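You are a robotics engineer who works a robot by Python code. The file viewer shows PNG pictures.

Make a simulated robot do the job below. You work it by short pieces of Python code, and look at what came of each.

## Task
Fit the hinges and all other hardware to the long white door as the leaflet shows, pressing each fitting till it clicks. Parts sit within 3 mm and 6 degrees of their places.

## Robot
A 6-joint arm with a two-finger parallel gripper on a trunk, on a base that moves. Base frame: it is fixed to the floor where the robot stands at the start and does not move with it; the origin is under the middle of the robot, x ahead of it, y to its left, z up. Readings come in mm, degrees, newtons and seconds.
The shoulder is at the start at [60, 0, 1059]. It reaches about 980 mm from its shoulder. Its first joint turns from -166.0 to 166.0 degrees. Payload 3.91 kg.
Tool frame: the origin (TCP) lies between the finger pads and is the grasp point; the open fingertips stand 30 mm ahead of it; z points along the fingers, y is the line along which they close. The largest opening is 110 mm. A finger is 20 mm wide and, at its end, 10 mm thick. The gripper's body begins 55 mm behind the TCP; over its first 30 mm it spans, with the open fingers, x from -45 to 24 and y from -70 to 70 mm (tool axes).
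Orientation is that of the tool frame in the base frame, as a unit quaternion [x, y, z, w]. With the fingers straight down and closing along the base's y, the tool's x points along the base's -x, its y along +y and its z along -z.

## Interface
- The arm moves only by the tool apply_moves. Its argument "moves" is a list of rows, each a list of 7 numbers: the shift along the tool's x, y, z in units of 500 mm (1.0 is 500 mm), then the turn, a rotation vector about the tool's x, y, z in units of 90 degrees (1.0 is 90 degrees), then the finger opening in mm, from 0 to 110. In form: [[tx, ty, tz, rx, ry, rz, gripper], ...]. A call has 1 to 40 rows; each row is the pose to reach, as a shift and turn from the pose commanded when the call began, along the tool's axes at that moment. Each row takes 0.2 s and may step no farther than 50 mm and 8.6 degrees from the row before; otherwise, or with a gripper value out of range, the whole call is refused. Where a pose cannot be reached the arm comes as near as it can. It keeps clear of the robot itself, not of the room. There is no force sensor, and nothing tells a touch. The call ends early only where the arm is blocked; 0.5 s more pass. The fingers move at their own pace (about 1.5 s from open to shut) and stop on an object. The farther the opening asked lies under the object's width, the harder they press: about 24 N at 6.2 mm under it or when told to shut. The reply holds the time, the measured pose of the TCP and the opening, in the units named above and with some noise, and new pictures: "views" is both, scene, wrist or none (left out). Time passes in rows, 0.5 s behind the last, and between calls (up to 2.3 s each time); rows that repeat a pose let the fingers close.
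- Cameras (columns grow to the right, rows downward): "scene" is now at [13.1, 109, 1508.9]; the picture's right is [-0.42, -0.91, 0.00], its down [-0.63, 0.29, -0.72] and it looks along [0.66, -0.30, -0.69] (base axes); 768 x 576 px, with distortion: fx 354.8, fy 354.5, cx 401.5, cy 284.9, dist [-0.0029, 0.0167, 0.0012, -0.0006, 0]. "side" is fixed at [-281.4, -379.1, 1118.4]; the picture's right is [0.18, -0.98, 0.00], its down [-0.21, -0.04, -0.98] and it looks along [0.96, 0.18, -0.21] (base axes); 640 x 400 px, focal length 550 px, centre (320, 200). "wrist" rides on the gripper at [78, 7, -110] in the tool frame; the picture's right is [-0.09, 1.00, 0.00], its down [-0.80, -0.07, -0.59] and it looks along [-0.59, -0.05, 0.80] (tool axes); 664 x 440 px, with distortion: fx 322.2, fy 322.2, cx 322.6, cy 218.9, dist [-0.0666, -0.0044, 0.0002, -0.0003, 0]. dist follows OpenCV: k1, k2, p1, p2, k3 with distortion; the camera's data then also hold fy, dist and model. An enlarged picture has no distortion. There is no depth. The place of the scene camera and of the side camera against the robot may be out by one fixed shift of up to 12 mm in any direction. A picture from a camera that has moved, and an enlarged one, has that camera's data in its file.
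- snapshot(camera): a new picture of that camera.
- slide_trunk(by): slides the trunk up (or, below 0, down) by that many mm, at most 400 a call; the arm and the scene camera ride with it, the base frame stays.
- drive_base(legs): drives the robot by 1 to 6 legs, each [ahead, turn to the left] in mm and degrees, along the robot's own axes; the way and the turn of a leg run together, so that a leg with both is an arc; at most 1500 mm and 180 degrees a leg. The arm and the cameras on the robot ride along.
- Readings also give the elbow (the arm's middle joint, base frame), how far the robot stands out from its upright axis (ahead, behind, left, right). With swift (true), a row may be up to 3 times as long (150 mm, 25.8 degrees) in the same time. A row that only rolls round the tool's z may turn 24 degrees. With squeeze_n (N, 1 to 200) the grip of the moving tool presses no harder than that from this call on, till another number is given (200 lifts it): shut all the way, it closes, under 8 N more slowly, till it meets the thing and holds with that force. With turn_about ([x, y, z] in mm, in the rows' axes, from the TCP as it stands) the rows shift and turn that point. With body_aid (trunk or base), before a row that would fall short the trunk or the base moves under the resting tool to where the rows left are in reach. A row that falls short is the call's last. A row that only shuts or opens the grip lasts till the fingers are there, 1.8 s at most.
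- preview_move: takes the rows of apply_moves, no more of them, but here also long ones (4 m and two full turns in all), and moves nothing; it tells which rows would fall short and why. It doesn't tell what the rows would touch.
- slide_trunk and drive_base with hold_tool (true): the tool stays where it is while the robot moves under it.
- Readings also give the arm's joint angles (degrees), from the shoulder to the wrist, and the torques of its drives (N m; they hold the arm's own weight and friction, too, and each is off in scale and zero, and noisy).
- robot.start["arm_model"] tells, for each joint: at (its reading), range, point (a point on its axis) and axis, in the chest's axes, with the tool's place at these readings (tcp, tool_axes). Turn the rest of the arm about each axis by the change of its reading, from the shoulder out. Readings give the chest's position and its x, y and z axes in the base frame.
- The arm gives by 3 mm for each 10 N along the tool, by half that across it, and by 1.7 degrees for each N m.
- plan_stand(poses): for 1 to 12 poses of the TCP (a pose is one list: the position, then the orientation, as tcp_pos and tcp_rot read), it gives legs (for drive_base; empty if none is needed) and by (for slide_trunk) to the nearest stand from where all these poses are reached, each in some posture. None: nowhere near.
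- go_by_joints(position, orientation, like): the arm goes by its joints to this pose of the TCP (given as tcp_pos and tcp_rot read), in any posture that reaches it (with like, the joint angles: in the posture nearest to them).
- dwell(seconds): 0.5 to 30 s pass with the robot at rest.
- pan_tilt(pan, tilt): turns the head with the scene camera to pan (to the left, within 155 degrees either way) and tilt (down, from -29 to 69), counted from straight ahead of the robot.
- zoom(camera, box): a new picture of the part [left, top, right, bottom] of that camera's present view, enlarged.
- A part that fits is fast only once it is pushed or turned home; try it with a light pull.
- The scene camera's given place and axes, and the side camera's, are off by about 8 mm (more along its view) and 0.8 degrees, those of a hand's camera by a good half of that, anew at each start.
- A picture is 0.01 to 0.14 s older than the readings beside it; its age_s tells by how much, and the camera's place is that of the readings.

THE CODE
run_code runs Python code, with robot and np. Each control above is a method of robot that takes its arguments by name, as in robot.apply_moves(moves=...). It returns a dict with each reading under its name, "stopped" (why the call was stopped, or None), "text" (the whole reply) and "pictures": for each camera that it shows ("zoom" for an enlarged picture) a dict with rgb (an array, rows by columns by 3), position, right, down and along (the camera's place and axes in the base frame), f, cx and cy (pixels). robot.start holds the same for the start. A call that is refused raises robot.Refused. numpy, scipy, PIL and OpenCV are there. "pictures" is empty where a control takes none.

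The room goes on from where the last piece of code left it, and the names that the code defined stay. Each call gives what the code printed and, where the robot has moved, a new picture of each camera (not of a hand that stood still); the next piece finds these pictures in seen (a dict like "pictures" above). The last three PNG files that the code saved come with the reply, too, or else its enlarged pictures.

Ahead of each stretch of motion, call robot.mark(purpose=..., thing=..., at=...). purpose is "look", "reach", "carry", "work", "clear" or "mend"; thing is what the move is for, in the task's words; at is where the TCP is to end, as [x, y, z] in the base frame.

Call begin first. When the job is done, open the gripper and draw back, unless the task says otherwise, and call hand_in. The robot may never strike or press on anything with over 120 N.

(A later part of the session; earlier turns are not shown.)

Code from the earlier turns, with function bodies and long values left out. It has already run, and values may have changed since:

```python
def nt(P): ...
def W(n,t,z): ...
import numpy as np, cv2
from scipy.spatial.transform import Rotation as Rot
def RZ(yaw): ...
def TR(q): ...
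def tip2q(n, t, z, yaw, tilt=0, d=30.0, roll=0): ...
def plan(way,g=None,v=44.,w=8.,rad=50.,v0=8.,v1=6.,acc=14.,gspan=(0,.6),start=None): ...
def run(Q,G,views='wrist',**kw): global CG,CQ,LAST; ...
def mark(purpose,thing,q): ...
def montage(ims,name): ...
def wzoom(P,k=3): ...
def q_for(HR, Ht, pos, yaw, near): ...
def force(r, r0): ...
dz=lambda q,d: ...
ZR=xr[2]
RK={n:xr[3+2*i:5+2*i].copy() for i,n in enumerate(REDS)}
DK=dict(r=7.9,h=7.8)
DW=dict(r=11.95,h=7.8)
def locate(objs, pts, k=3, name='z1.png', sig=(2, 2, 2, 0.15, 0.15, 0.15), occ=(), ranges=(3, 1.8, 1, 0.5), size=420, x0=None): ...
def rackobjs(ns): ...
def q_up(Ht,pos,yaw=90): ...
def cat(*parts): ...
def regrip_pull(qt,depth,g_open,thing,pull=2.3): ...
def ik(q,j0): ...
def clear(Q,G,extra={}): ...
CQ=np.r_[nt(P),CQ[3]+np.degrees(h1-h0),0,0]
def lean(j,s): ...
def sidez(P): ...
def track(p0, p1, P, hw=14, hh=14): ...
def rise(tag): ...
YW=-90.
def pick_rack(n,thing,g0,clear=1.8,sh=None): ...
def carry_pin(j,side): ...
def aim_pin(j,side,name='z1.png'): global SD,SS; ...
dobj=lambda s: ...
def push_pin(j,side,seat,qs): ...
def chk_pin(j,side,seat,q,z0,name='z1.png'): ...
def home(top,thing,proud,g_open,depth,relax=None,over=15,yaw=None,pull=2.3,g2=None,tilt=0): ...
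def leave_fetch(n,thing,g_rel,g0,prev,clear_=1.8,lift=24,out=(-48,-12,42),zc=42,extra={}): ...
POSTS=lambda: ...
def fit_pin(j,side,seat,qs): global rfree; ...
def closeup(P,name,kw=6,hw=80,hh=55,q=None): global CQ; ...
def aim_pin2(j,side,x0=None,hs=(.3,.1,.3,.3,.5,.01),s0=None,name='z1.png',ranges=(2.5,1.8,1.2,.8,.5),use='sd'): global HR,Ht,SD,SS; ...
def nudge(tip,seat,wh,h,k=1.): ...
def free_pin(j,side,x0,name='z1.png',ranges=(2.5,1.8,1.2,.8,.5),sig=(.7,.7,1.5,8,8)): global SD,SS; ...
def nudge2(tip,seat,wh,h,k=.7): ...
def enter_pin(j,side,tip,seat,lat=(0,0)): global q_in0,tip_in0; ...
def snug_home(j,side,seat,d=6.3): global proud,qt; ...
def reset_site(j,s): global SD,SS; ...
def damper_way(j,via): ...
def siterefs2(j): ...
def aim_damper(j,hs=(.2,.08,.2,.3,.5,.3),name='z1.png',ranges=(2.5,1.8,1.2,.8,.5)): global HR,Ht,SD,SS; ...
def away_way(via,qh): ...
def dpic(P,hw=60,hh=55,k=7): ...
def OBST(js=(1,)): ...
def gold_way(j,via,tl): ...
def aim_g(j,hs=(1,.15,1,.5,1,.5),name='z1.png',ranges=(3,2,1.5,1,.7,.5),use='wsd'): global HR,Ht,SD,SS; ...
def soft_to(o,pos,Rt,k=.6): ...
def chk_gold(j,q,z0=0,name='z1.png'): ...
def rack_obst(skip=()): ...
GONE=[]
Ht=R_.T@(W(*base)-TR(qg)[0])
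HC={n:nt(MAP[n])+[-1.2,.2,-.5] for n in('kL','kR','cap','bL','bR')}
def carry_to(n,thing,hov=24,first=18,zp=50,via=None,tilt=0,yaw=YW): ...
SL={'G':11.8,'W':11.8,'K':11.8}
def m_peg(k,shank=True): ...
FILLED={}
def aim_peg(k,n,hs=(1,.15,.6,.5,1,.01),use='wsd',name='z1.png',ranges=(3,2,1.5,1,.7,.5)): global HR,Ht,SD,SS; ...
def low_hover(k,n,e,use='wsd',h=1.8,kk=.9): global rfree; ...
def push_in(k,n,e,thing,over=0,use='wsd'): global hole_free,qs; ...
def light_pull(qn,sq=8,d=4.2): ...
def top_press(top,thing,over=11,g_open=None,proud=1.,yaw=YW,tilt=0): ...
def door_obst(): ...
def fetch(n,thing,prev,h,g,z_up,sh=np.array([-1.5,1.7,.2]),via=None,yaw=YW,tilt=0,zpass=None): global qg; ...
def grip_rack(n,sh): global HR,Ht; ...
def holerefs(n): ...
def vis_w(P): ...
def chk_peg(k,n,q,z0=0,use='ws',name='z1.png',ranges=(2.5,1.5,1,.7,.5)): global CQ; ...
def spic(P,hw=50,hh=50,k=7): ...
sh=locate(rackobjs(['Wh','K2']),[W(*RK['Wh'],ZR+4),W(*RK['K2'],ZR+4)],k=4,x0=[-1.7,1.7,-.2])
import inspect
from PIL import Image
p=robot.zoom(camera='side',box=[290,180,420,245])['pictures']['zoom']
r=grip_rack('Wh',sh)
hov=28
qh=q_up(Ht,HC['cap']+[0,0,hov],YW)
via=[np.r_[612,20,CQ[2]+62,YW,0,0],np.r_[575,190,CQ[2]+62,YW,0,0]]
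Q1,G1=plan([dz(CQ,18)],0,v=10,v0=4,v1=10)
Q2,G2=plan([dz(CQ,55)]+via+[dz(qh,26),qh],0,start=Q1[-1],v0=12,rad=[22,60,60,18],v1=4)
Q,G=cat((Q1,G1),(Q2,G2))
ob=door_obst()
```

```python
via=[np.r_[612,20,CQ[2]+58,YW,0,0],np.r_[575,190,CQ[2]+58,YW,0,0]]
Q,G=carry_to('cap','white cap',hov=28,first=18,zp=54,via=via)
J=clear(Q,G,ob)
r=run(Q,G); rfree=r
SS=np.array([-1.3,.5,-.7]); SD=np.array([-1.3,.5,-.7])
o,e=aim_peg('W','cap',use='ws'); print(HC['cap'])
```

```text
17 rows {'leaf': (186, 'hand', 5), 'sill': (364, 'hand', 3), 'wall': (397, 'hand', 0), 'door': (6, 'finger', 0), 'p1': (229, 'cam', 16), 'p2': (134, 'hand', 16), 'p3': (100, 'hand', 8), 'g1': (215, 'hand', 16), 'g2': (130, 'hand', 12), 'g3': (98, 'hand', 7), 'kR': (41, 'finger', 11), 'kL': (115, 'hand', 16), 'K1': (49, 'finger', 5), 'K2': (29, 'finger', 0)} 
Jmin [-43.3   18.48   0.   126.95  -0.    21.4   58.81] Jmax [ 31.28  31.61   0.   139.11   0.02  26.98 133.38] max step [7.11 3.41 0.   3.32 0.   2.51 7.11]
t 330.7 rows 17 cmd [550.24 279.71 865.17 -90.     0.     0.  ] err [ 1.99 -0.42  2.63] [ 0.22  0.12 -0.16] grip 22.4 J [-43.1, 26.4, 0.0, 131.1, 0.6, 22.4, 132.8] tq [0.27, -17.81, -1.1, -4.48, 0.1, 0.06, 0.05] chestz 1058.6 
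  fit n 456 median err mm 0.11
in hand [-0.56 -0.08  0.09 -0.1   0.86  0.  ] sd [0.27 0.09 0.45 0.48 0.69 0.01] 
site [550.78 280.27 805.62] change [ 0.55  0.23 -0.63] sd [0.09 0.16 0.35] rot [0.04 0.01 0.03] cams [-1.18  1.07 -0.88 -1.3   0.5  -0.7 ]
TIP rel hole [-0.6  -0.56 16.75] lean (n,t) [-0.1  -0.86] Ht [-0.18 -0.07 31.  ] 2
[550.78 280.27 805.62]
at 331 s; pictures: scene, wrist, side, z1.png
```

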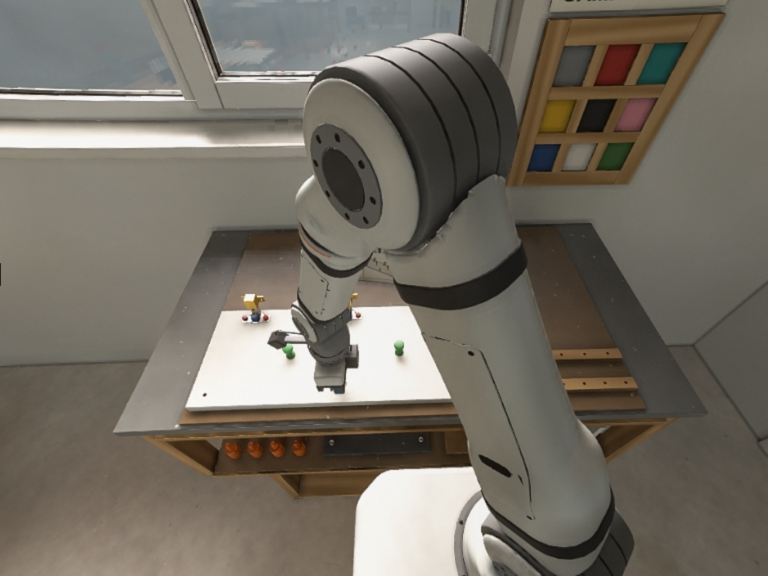

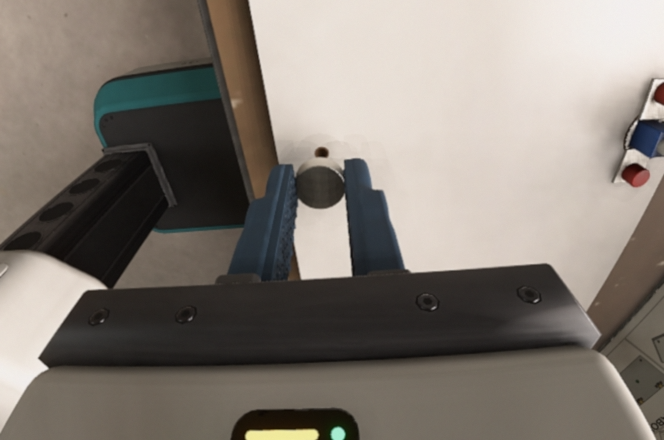

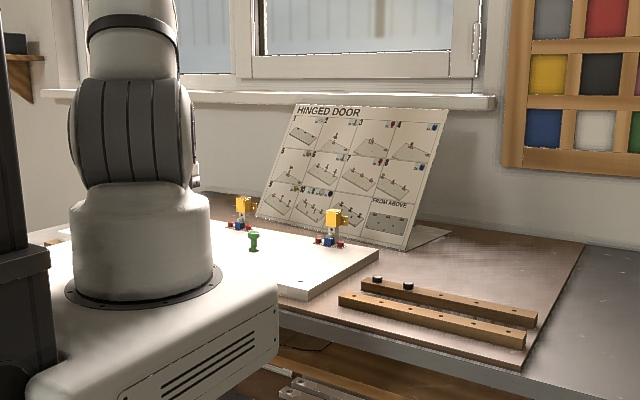

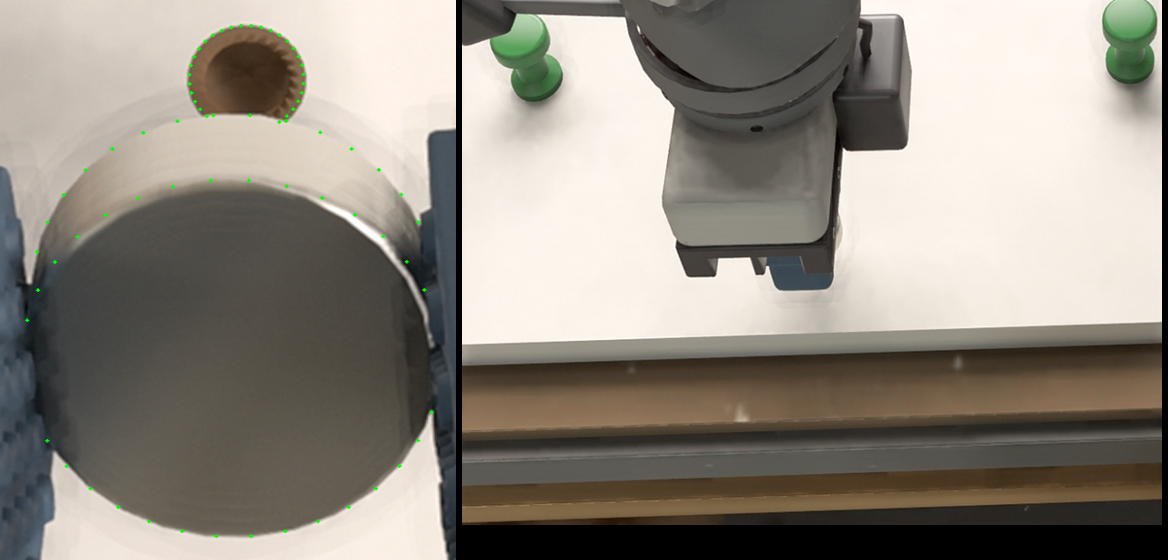

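```python
o,e=low_hover('W','cap',e,use='w'); print(HC['cap'])
```

```text
t 331.5 rows 2 cmd [550.77 280.21 850.23 -90.     0.     0.  ] err [ 2.16 -0.54  2.17] [ 0.13  0.19 -0.16] grip 22.4 J [-43.1, 28.7, 0.0, 130.9, 0.6, 20.3, 132.8] tq [-0.4, -19.04, -1.85, -4.55, 0.07, 0.13, -0.05] chestz 1058.5 
  fit n 45 median err mm 0.04
in hand [ 0.02 -0.01  0.01 -0.01  0.03  0.  ] sd [0.09 0.04 0.13 0.15 0.19 0.01] 
site [550.78 280.27 805.62] change [0. 0. 0.] sd [2. 2. 2.] rot [0. 0. 0.] cams [-1.18  1.07 -0.88 -1.3   0.5  -0.7 ]
TIP rel hole [-0.06 -0.03  1.79] lean (n,t) [-0.1  -0.89] Ht [-0.16 -0.07 31.02] 1
[550.78 280.27 805.62]
at 332 s; pictures: scene, wrist, side, z2.png
```

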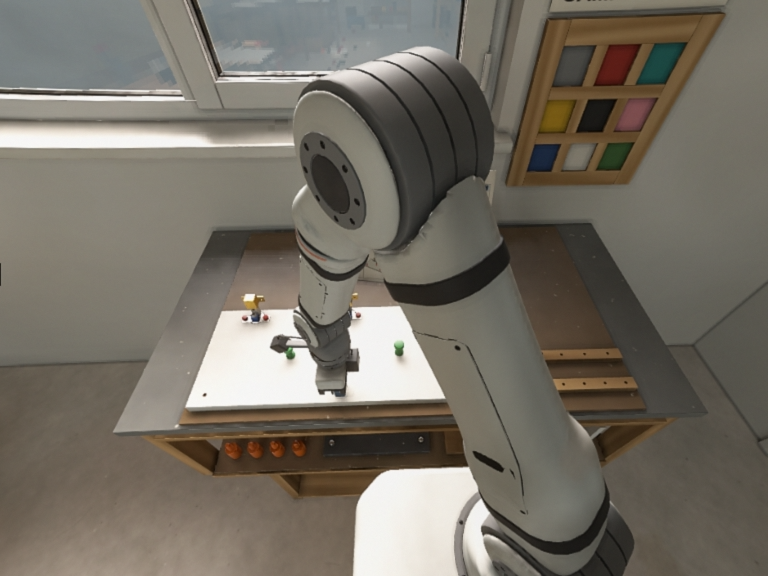

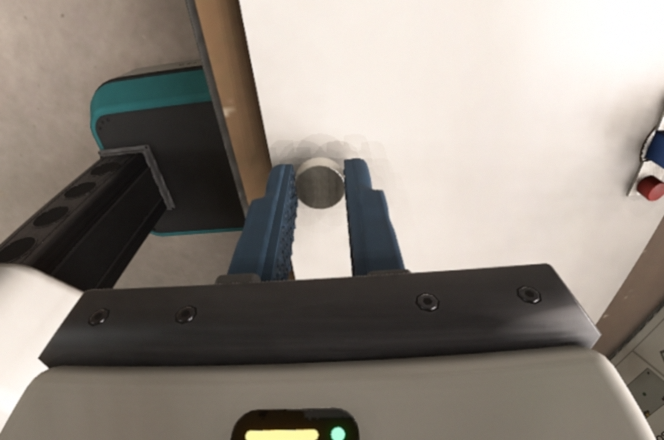

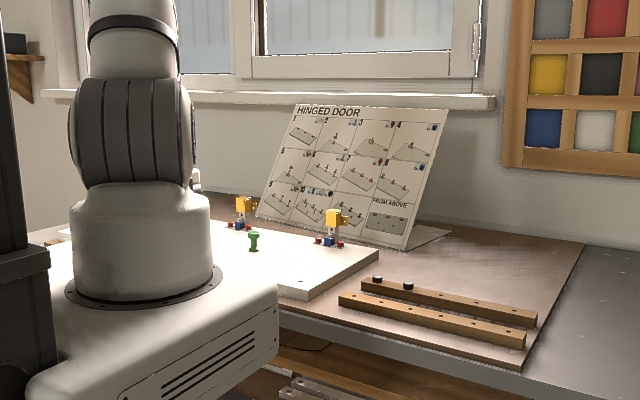

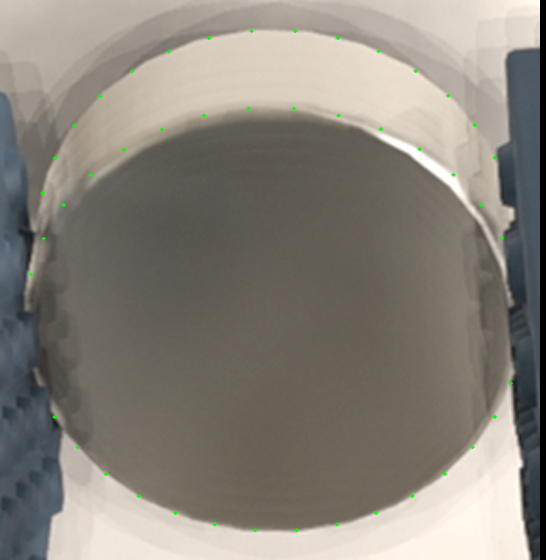

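```python
qs=CQ+[-.1,.1,-e[2]-SL['W'],0,0,0]; mark('work','white cap',qs); hole_free=HC['cap'].copy()
Q=[dz(qs,SL['W']-.5),dz(qs,SL['W']-3.5),dz(qs,4),dz(qs,0)]
r=run(np.array(Q),np.zeros(4)); print('force',force(r,rfree))
o,e2=aim_peg('W','cap',hs=(.2,.05,1.5,.5,1,.01),use='w',ranges=(3.5,2.5,1.8,1.2,.8,.5))
montage([spic(W(*HC['cap']),70,60,6)],'z2.png')
```

```text
t 332.7 rows 4 cmd [550.67 280.31 836.64 -90.     0.     0.  ] err [ 1.57 -1.34  2.96] [ 0.13  0.19 -0.16] grip 22.4 J [-43.1, 30.7, 0.0, 130.8, 0.7, 18.4, 132.7] tq [-0.13, -17.63, -0.95, -3.79, 0.12, -0.01, 0.03] chestz 1058.5 
force [3.6 4.9]
  fit n 43 median err mm 0.03
in hand [-0.02 -0.    0.04 -0.04  0.48  0.  ] sd [0.17 0.04 0.32 0.47 0.66 0.01] 
site [550.78 280.27 805.62] change [0. 0. 0.] sd [2. 2. 2.] rot [0. 0. 0.] cams [-1.18  1.07 -0.88 -1.3   0.5  -0.7 ]
TIP rel hole [ -0.15   0.18 -11.84] lean (n,t) [-0.15 -1.37] Ht [-0.15 -0.07 31.06] 1
at 333 s; pictures: scene, wrist, side, z1.png, z2.png
```

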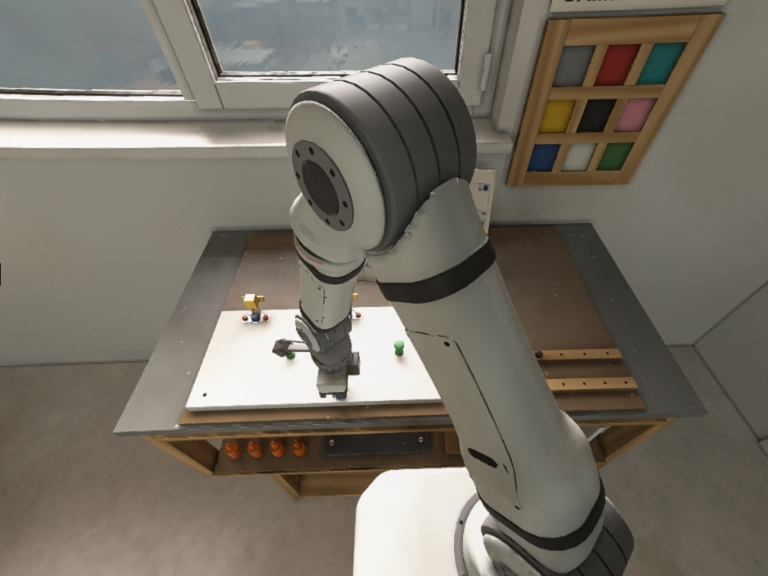

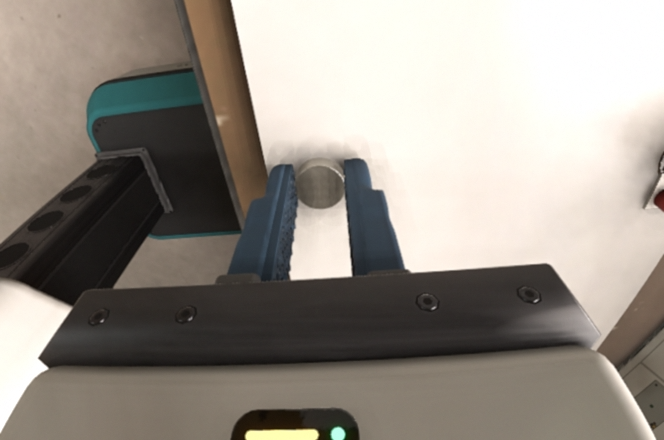

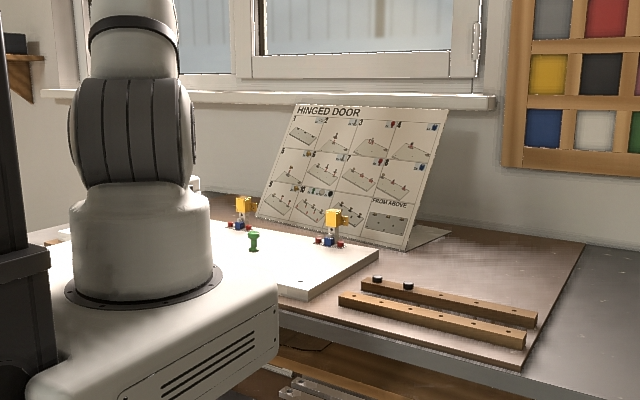

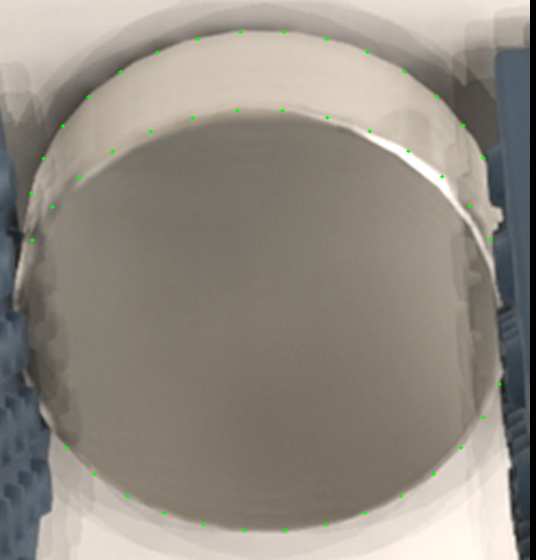

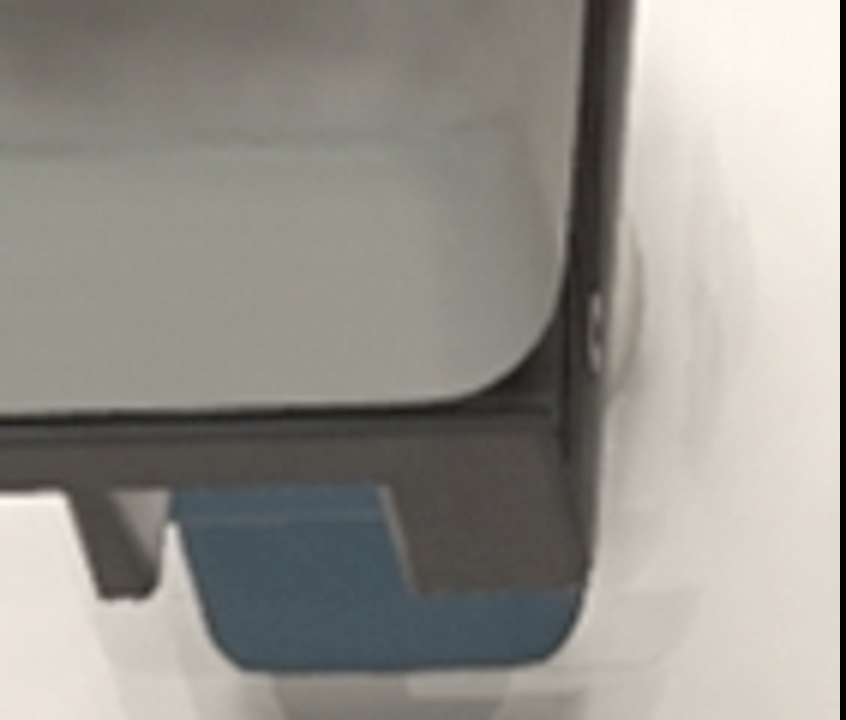

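```python
mark('work','white cap',qs)
r=run(np.array([dz(qs,-4),dz(qs,-8),dz(qs,-8)]),np.zeros(3)); print('force',force(r,rfree))
o,e2=aim_peg('W','cap',hs=(.2,.05,1.5,.5,1,.01),use='w',ranges=(3.5,2.5,1.8,1.2,.8,.5))
montage([spic(W(*HC['cap']),70,60,6)],'z2.png')
```

```text
t 333.3 rows 3 cmd [550.67 280.31 828.64 -90.     0.     0.  ] err [ 1.17 -2.25  9.06] [ 0.32  0.06 -0.16] grip 22.4 J [-43.2, 31.1, 0.0, 130.7, 0.6, 18.0, 132.9] tq [-0.69, -10.21, -1.16, -2.1, 0.12, -0.39, 0.02] chestz 1059.7 
force [22.6 16.1]
  fit n 28 median err mm 0.05
in hand [-0.02 -0.01 -0.19 -0.1   0.34  0.  ] sd [0.19 0.05 0.33 0.48 0.67 0.01] 
site [550.78 280.27 805.62] change [0. 0. 0.] sd [2. 2. 2.] rot [0. 0. 0.] cams [-1.18  1.07 -0.88 -1.3   0.5  -0.7 ]
TIP rel hole [ -0.13   0.26 -19.65] lean (n,t) [-0.25 -1.71] Ht [-0.14 -0.08 30.87] 1
at 333 s; pictures: scene, wrist, side, z1.png, z2.png
```

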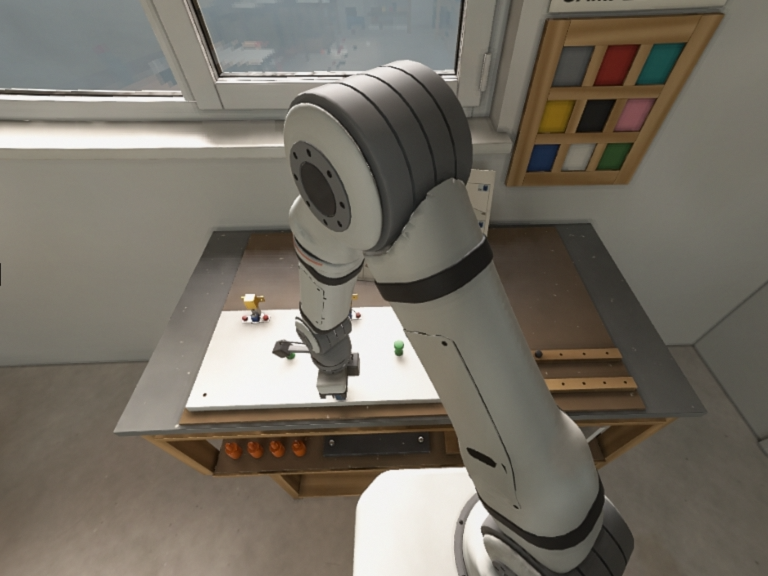

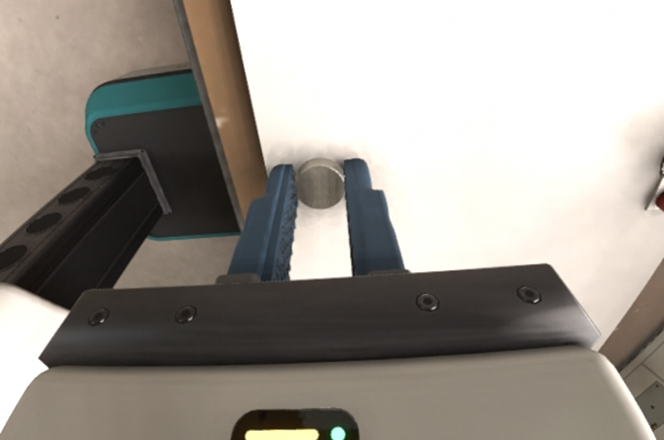

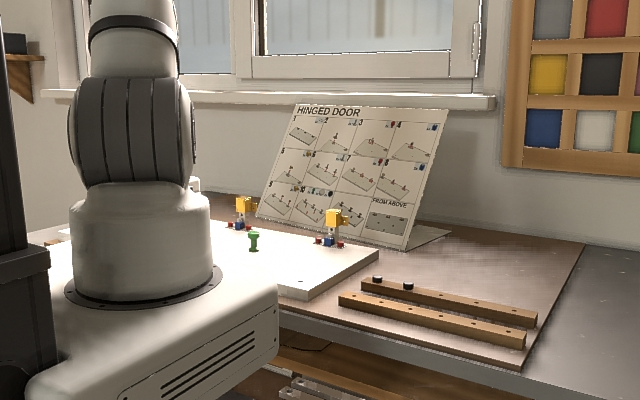

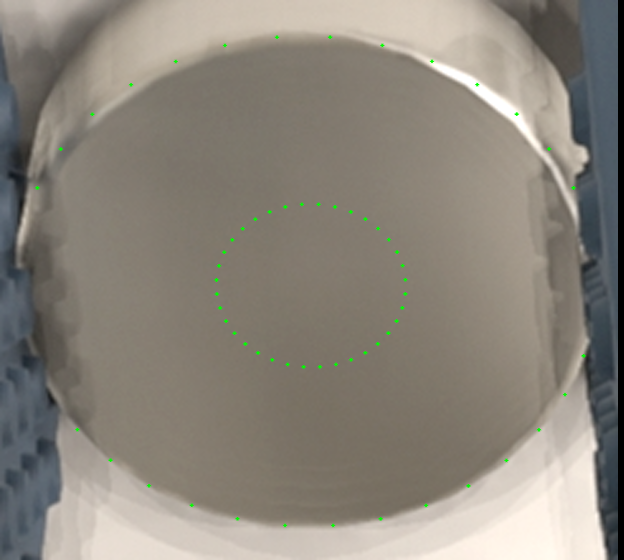

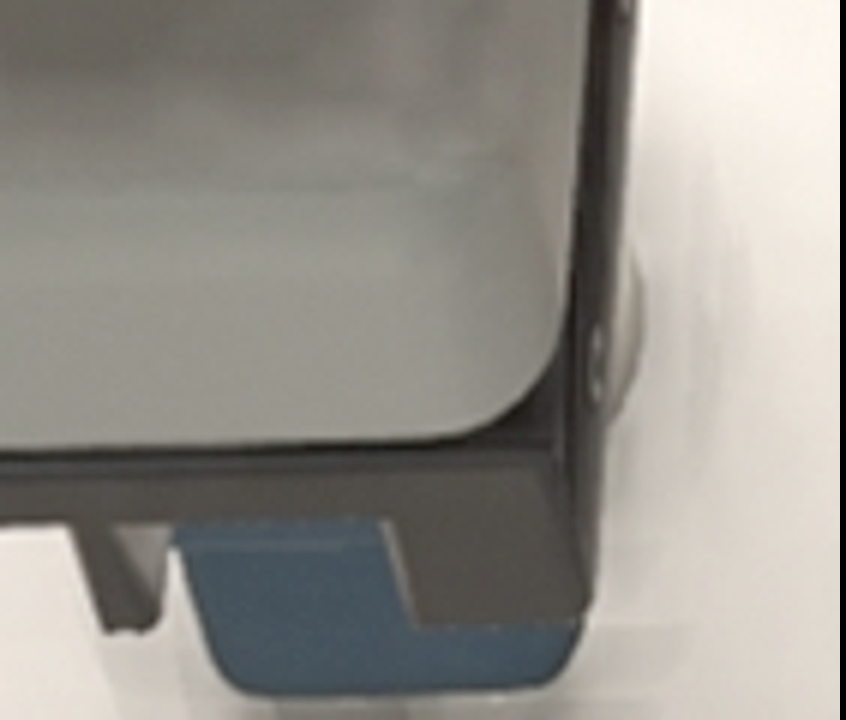

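```python
def wpic(P,k=4.5,size=600):
    p=wzoom(P,k); return cv2.resize(p['rgb'],None,fx=size/p['rgb'].shape[0],fy=size/p['rgb'].shape[0],interpolation=cv2.INTER_CUBIC)
Pc=W(*HC['cap'])+[0,0,4]
def wbox(box): 
    return robot.zoom(camera='wrist',box=box)['pictures']['zoom']['rgb']
a1=wbox([260,130,380,210]); s1=spic(W(*HC['cap']),70,60,5); e1=wbox([584,140,664,220])
mark('work','white cap',dz(qs,3))
r=light_pull(dz(qs,-.5),sq=5,d=3.6)
a2=wbox([260,130,380,210]); s2=spic(W(*HC['cap']),70,60,5); e2_=wbox([584,140,664,220])
montage([a1,a2],'z1.png'); montage([s1,s2],'z2.png'); montage([e1,e2_],'z3.png')
```

```text
t 334.8 rows 5 cmd [550.67 280.31 839.74 -90.     0.     0.  ] err [ 1.88  0.61 -1.64] [ 0.16  0.03 -0.16] grip 22.6 J [-43.2, 30.5, 0.0, 130.9, 0.6, 18.4, 132.9] tq [0.13, -20.66, -1.03, -5.4, 0.01, 0.15, 0.01] chestz 1058.3 
force [-4.2 -5.5] 22.6
at 335 s; pictures: scene, wrist, side, z1.png, z2.png, z3.png
```

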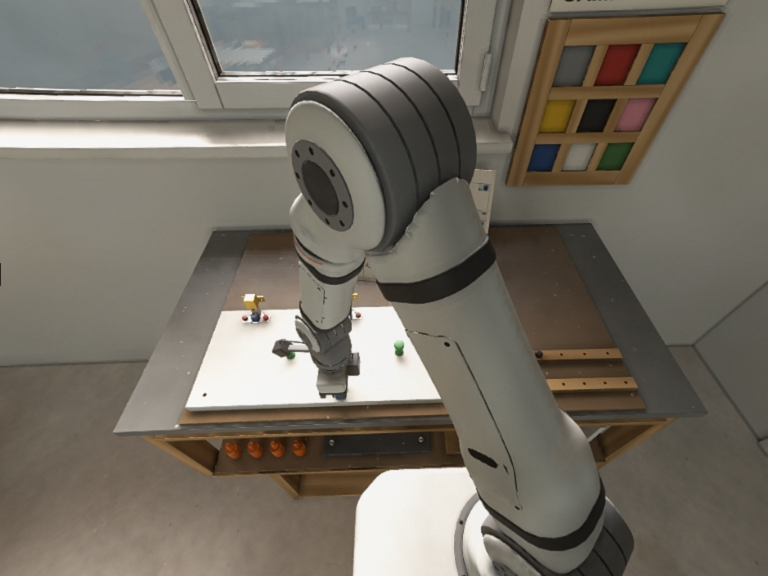

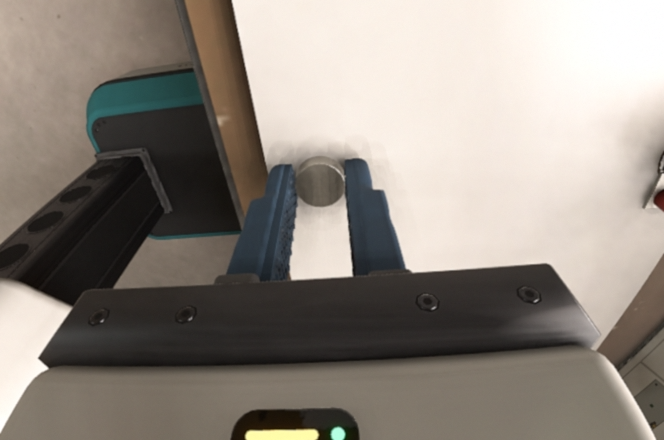

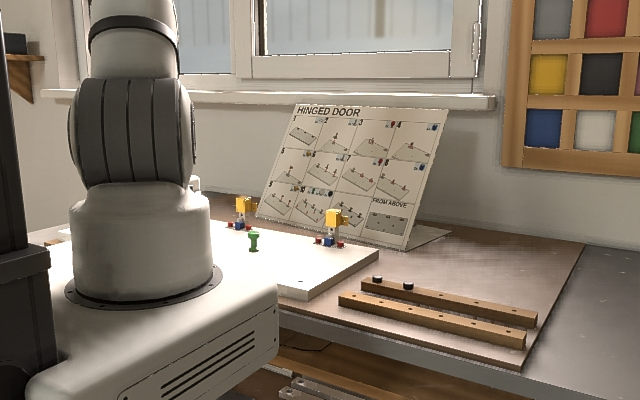

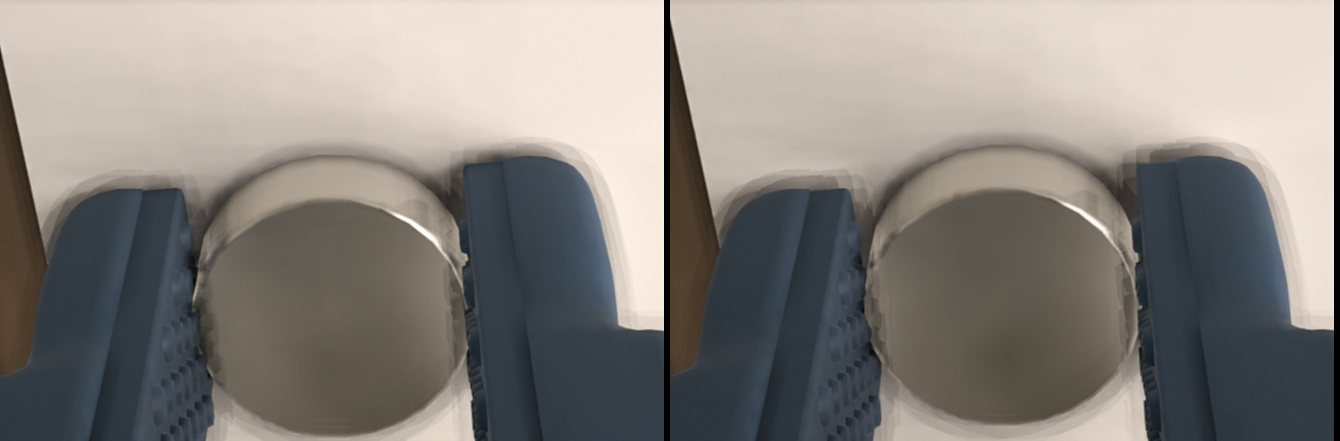

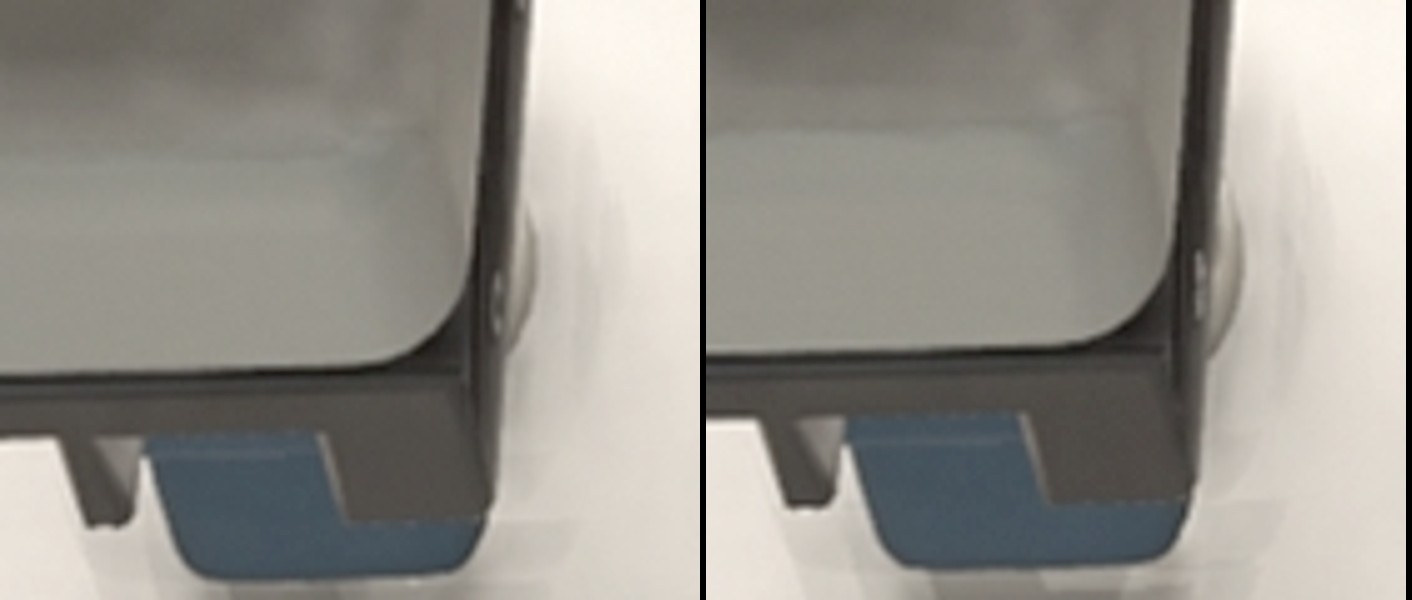

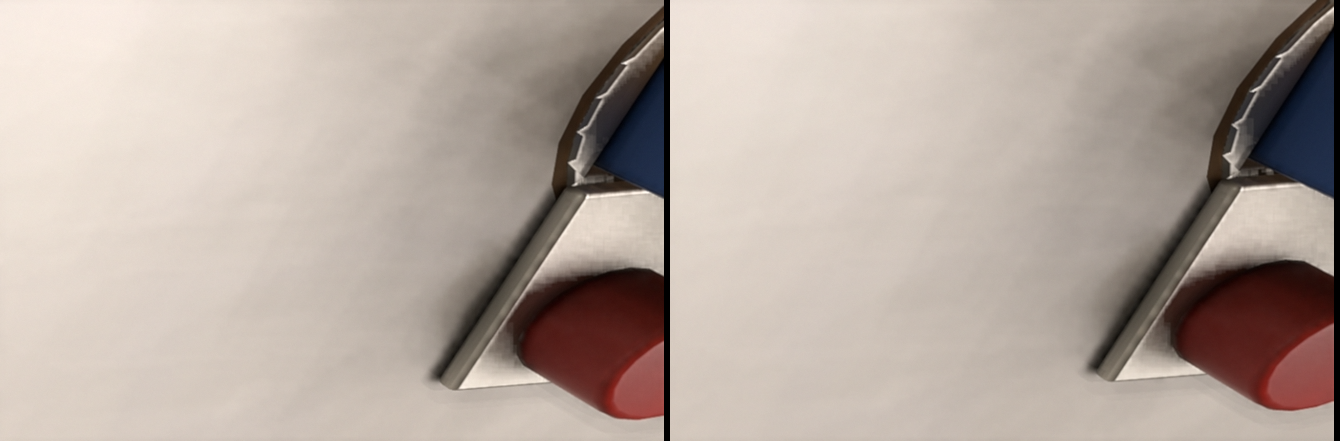

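```python
FILLED['cap']='W'
for tl in (-6,-8,-10):
    for nm,pos,h in [('K1',np.r_[RK['K1'],ZR]+[-2,1.9,.5],2.3),('bR',HC['bR'],2.3),('bR press',HC['bR'],-8),('bR hov',HC['bR'],30),('bR hi',HC['bR'],50)]:
        q=tip2q(*(pos+[0,0,h]),0,tl); j,er=ik(q,np.array([0,15,0,140,0,25,0.])); P_,R_=TR(q)
        print(tl,nm,np.round(q,1),np.round(j,1),round(er,2),'toolz',np.round(nt(R_[:,2]),2),'cam',np.round(nt(P_+R_@[78,7,-110])))
print(robot.start['arm_model'])
```

```text
-6 K1 [622.8 -96.7 836.3   0.   -6.    0. ] [ 16.2  31.5   0.  130.4  -4.1  24.  -12.3] 0.0 toolz [-0.1   0.   -0.99] cam [557. -90. 954.]
-6 bR [553.4  -0.3 838.4   0.   -6.    0. ] [  2.4  26.1   0.  144.5  -0.9  15.4  -1.4] 0.0 toolz [-0.1   0.   -0.99] cam [487.   7. 956.]
-6 bR press [553.4  -0.3 828.1   0.   -6.    0. ] [  2.4  28.1   0.  144.4  -1.   13.5  -1.3] 0.0 toolz [-0.1   0.   -0.99] cam [487.   7. 946.]
-6 bR hov [553.4  -0.3 866.1   0.   -6.    0. ] [  2.4  21.    0.  144.5  -0.7  20.5  -1.7] 0.0 toolz [-0.1   0.   -0.99] cam [487.   7. 984.]
-6 bR hi [553.4  -0.3 886.1   0.   -6.    0. ] [  2.4  17.3   0.  144.3  -0.6  24.3  -1.8] 0.0 toolz [-0.1   0.   -0.99] cam [ 487.    7. 1004.]
-8 K1 [623.8 -96.7 836.2   0.   -8.    0. ] [ 15.9  32.2   0.  129.   -4.9  26.6 -11.3] 0.0 toolz [-0.14  0.   -0.99] cam [562. -90. 956.]
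-8 bR [554.4  -0.3 838.3   0.   -8.    0. ] [  2.4  26.7   0.  143.2  -1.   18.1  -1.3] 0.0 toolz [-0.14  0.   -0.99] cam [493.   7. 958.]
-8 bR press [554.4  -0.3 828.    0.   -8.    0. ] [  2.4  28.7   0.  143.   -1.1  16.3  -1.2] 0.0 toolz [-0.14  0.   -0.99] cam [493.   7. 948.]
-8 bR hov [554.4  -0.3 866.    0.   -8.    0. ] [  2.4  21.7   0.  143.2  -0.8  23.1  -1.5] 0.0 toolz [-0.14  0.   -0.99] cam [493.   7. 986.]
-8 bR hi [554.4  -0.3 886.    0.   -8.    0. ] [  2.4  18.2   0.  143.   -0.7  26.8  -1.6] 0.0 toolz [-0.14  0.   -0.99] cam [ 493.    7. 1006.]
-10 K1 [624.9 -96.7 836.    0.  -10.    0. ] [ 15.6  32.9   0.  127.6  -5.5  29.2 -10.5] 0.0 toolz [-0.17 -0.   -0.98] cam [567. -90. 958.]
-10 bR [555.5  -0.3 838.1   0.  -10.    0. ] [  2.3  27.4   0.  141.8  -1.1  20.8  -1.2] 0.0 toolz [-0.17 -0.   -0.98] cam [498.   7. 960.]
-10 bR press [555.5  -0.3 827.8   0.  -10.    0. ] [  2.3  29.3   0.  141.7  -1.2  19.   -1.1] 0.0 toolz [-0.17 -0.   -0.98] cam [498.   7. 950.]
-10 bR hov [555.5  -0.3 865.8   0.  -10.    0. ] [  2.3  22.5   0.  141.9  -0.9  25.6  -1.4] 0.0 toolz [-0.17 -0.   -0.98] cam [498.   7. 988.]
-10 bR hi [555.5  -0.3 885.8   0.  -10.    0. ] [  2.3  19.    0.  141.7  -0.8  29.3  -1.5] 0.0 toolz [-0.17 -0.   -0.98] cam [ 498.    7. 1008.]
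{'at': [48.43, 13.29, 0.0, 115.97, 0.0, 50.74, -48.42], 'range': [[-164.0, 164.0], [-84.0, 118.0], [0.0, 0.0], [2.0, 147.0], [-164.0, 164.0], [-115.0, 115.0], [-172.0, 172.0]], 'point': [[59.9, 0.0, -159.8], [59.9, 0.0, 0.2], [78.2, -20.6, 116.9], [145.4, -96.3, 380.8], [222.1, -182.8, 335.1], [351.3, -328.5, 175.9], [351.3, -328.5, 105.9]], 'axis': [[0.0001, 0.0, -1.0], [0.7481, 0.6635, 0.0], [0.0, 0.0, 0.0], [0.7481, 0.6635, 0.0], [0.5138, -0.5792, -0.6329], [0.7481, 0.6636, 0.0], [0.0, 0.0, -1.0]], 'slides': [False, False, False, False, False, False, False], 'tcp': [351.3, -328.5, -29.1], 'tool_axes': [[-1.0, 0.0001, 0.0], [0.0001, 1.0, 0.0], [0.0, 0.0, -1.0]]}
at 335 s; pictures: none, as the robot has not moved
```

```python
def rows_for(Q,G):
    P0,R0=TR(CQ); out=[]
    for q,g in zip(Q,G):
        P,R=TR(q); out.append([*(R0.T@(P-P0)/500),*(Rot.from_matrix(R0.T@R).as_rotvec()/(np.pi/2)),float(g)])
    return [[float(v) for v in r_] for r_ in out]
tl=-6
Qp=[dz(CQ,50),np.r_[615,60,890,-45,-3,0],tip2q(*(np.r_[RK['K1'],ZR]+[-2,1.9,40]),0,tl),tip2q(*(np.r_[RK['K1'],ZR]+[-2,1.9,2.5]),0,tl),tip2q(*(np.r_[RK['K1'],ZR]+[-2,1.9,40]),0,tl),tip2q(*(HC['bR']+[0,0,40]),0,tl),tip2q(*(HC['bR']+[0,0,2]),0,tl),tip2q(*(HC['bR']+[-2,0,-9]),0,tl)]
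print(robot.preview_move(moves=rows_for(Qp,[30]*len(Qp)))['text'])
print(DK,DW); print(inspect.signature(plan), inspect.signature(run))
```

```text
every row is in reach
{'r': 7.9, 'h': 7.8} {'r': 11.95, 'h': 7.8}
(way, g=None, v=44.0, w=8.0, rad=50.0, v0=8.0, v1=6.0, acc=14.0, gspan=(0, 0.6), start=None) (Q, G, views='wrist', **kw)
at 335 s; pictures: scene, wrist, side
```

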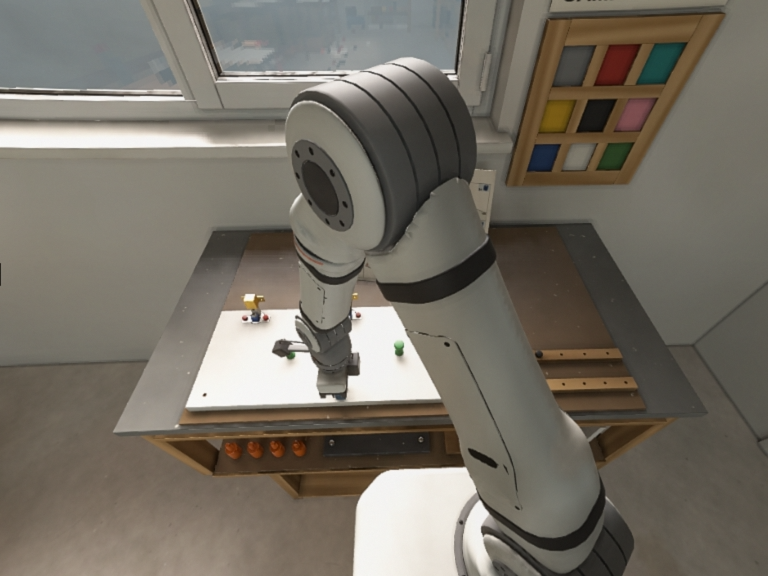

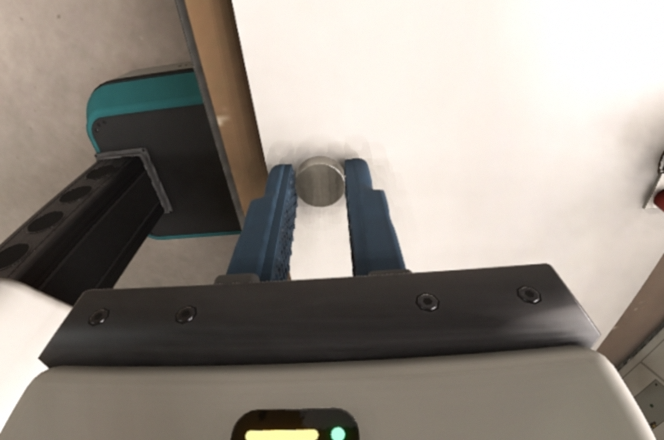

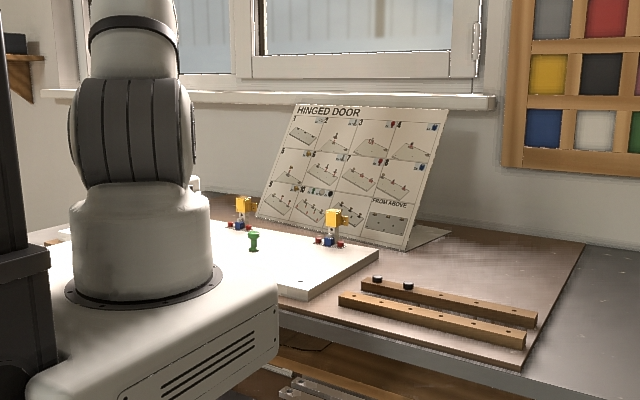

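```python
TL=-6
base=np.r_[RK['K1'],ZR]+[-2,1.9,.6]; qg=tip2q(*(base+[0,0,2.7]),0,TL)
a=CQ.copy(); a[2]=890
way=[a,np.r_[580,165,892,-58,-2,0],np.r_[612,20,888,-20,-5,0],dz(qg,38),qg]
Q,G=plan(way,30,rad=[16,60,60,20],v1=2.5,acc=12); G[:]=np.linspace(32,28,len(G)); ob=door_obst(); ob.update(rack_obst(('K1',))); J=clear(Q,G,ob); print(np.round(Q,0))
```

```text
16 rows {'leaf': (180, 'finger', 15), 'sill': (351, 'wrist', 15), 'wall': (389, 'wrist', 15), 'door': (-1, 'finger', 15), 'p1': (223, 'cam', 0), 'p2': (129, 'hand', 0), 'p3': (106, 'hand', 10), 'g1': (211, 'hand', 0), 'g2': (126, 'hand', 0), 'g3': (103, 'hand', 11), 'kR': (27, 'finger', 6), 'kL': (107, 'hand', 0), 'cap': (10, 'finger', 0), 'K2': (18, 'finger', 15)} 
Jmin [-43.32  19.46   0.   130.37  -4.09  20.55 -12.52] Jmax [ 16.23  31.42   0.   138.15   6.58  29.07 133.39] max step [ 5.93  3.73  0.    2.07  2.64  3.82 14.26]
[[551. 280. 854. -90.   0.   0.]
 [551. 280. 879. -90.  -0.   0.]
 [557. 257. 890. -84.  -0.   0.]
 [564. 228. 891. -76.  -1.   0.]
 [571. 200. 891. -68.  -1.   0.]
 [578. 171. 891. -60.  -2.   0.]
 [585. 141. 891. -52.  -3.   0.]
 [592. 111. 891. -44.  -3.   0.]
 [599.  81. 890. -36.  -4.   0.]
 [605.  49. 889. -28.  -4.   0.]
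 [611.  14. 886. -20.  -5.   0.]
 [616. -26. 883. -12.  -5.   0.]
 [620. -68. 878.  -5.  -6.   0.]
 [623. -95. 865.  -0.  -6.   0.]
 [623. -97. 845.   0.  -6.   0.]
 [623. -97. 837.   0.  -6.   0.]]
at 335 s; pictures: none, as the robot has not moved
```

```python
mark('clear','white cap',a)
r=run(np.array([CQ]),np.array([32.]),views='none',squeeze_n=200)
mark('reach','black bumper',qg)
r=run(Q,G)
sh=locate(rackobjs(['K1','K2']),[W(*RK['K1'],ZR+4),W(*RK['K2'],ZR+4)],4,x0=[-2,1.9,.6])
montage([dpic(W(*RK['K1'],ZR+4),70,60,5),spic(W(*HC['cap'])+[0,0,4],50,50,6)],'z2.png')
```

```text
t 335.6 rows 1 cmd [550.67 280.31 839.74 -90.     0.     0.  ] err [ 1.66 -0.77  0.96] [ 0.16  0.03 -0.16] grip 31.9 J [-43.2, 30.4, 0.0, 130.9, 0.6, 18.6, 132.9] tq [-0.33, -17.68, -1.18, -3.93, 0.07, 0.1, 0.04] chestz 1058.4 
t 339.4 rows 16 cmd [622.8  -96.73 836.83   0.    -6.     0.  ] err [-0.1  -1.22  1.57] [ 0.14 -0.02 -0.15] grip 28.6 J [16.4, 31.3, 0.0, 130.3, -4.0, 24.2, -12.5] tq [-0.68, -19.27, -1.07, -4.2, -0.03, 0.26, 0.14] chestz 1058.3 
  fit n 136 median err mm 0.07
shift [-1.86  1.27 -0.36] rot [-0.04  0.    0.04] sd [0.13 0.07 0.27]
at 339 s; pictures: scene, wrist, side, z1.png, z2.png
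```

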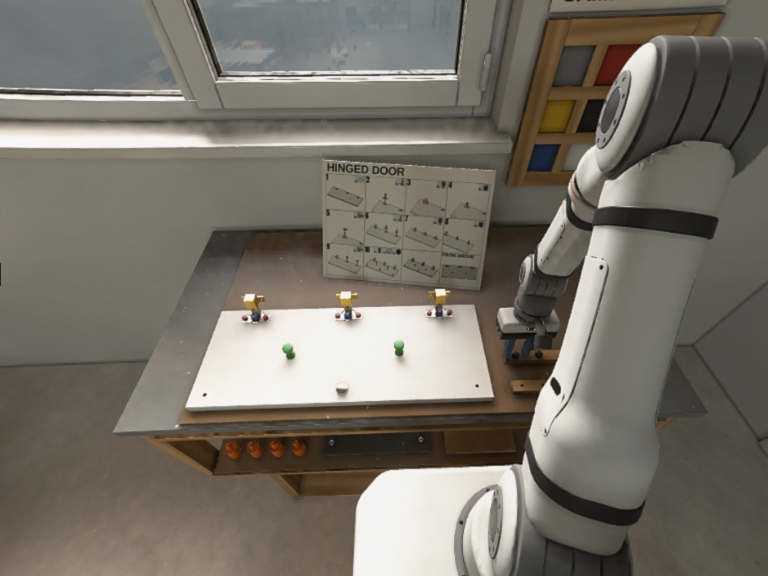

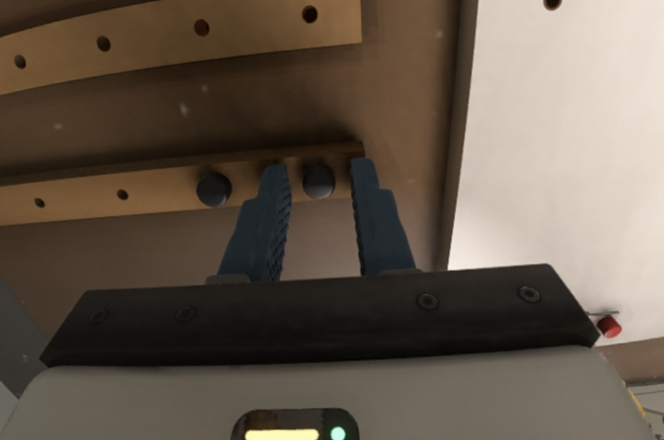

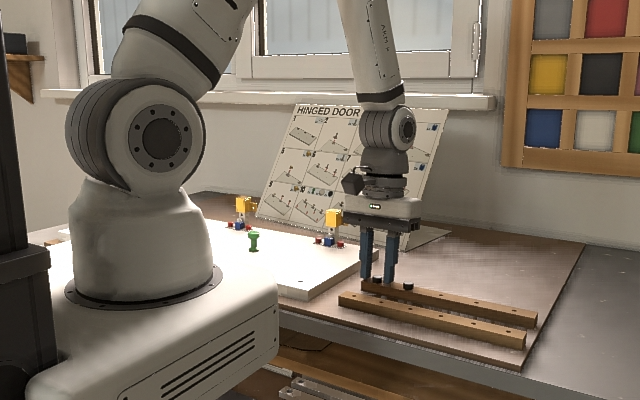

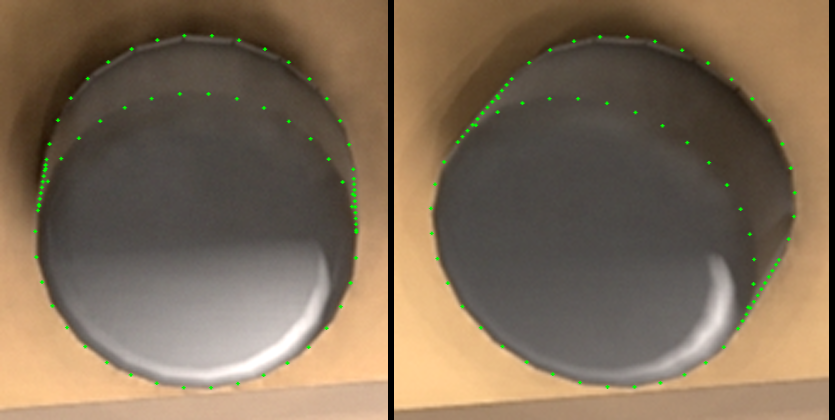

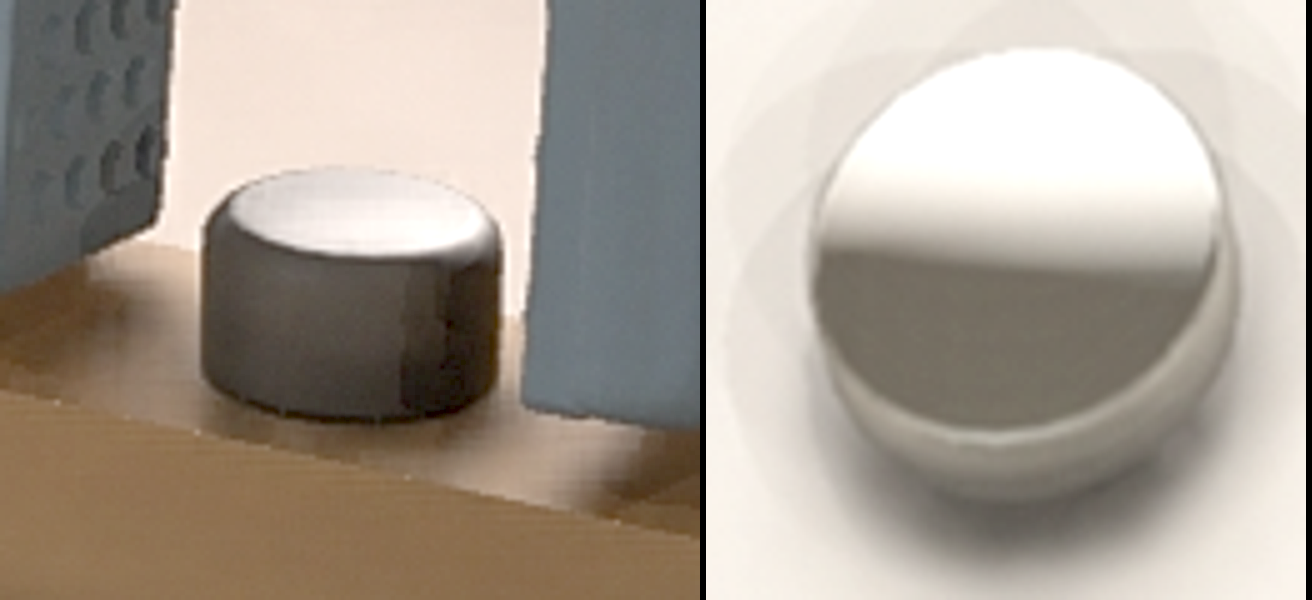

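```python
q=CQ+[.1,-.6,-1.3,0,0,0]; mark('reach','black bumper',q)
r=run(np.array([q,q]),np.array([0.,0.]),views='wrist'); print(r['gripper_width'])
sh=locate(rackobjs(['K1','K2']),[W(*RK['K1'],ZR+4),W(*RK['K2'],ZR+4)],4,x0=sh)
base=np.r_[RK['K1'],ZR]+sh; P_,R_=TR(CQ); HR=R_.T@RZ(0); Ht=R_.T@(W(*base)-P_); print(Ht); Ht[1]=0; GONE.append('K1')
print('tip above base',nt(P_+R_[:,2]*30)-base)
qh=q_for(HR,Ht,HC['bR']+[0,0,32],0,[0,TL,0]); print(qh)
montage([dpic(W(*RK['K1'],ZR+4),70,60,5)],'z2.png')
```

```text
t 340.0 rows 2 cmd [622.9  -97.33 835.53   0.    -6.     0.  ] err [ 1.45 -0.19  0.97] [ 0.14 -0.02 -0.15] grip 14.7 J [16.4, 31.4, 0.0, 130.3, -4.0, 24.1, -12.4] tq [0.38, -17.22, -0.9, -3.96, 0.09, 0.2, 0.07] chestz 1058.4 
14.7
  fit n 102 median err mm 0.09
shift [-2.38  1.19  0.61] rot [-0.01 -0.01 -0.03] sd [0.16 0.11 0.32]
[ 0.34 -0.11 31.43]
tip above base [0.48 0.11 1.39]
[553.88  -0.25 869.48   0.    -6.     0.  ]
at 340 s; pictures: scene, wrist, side, z1.png, z2.png
```

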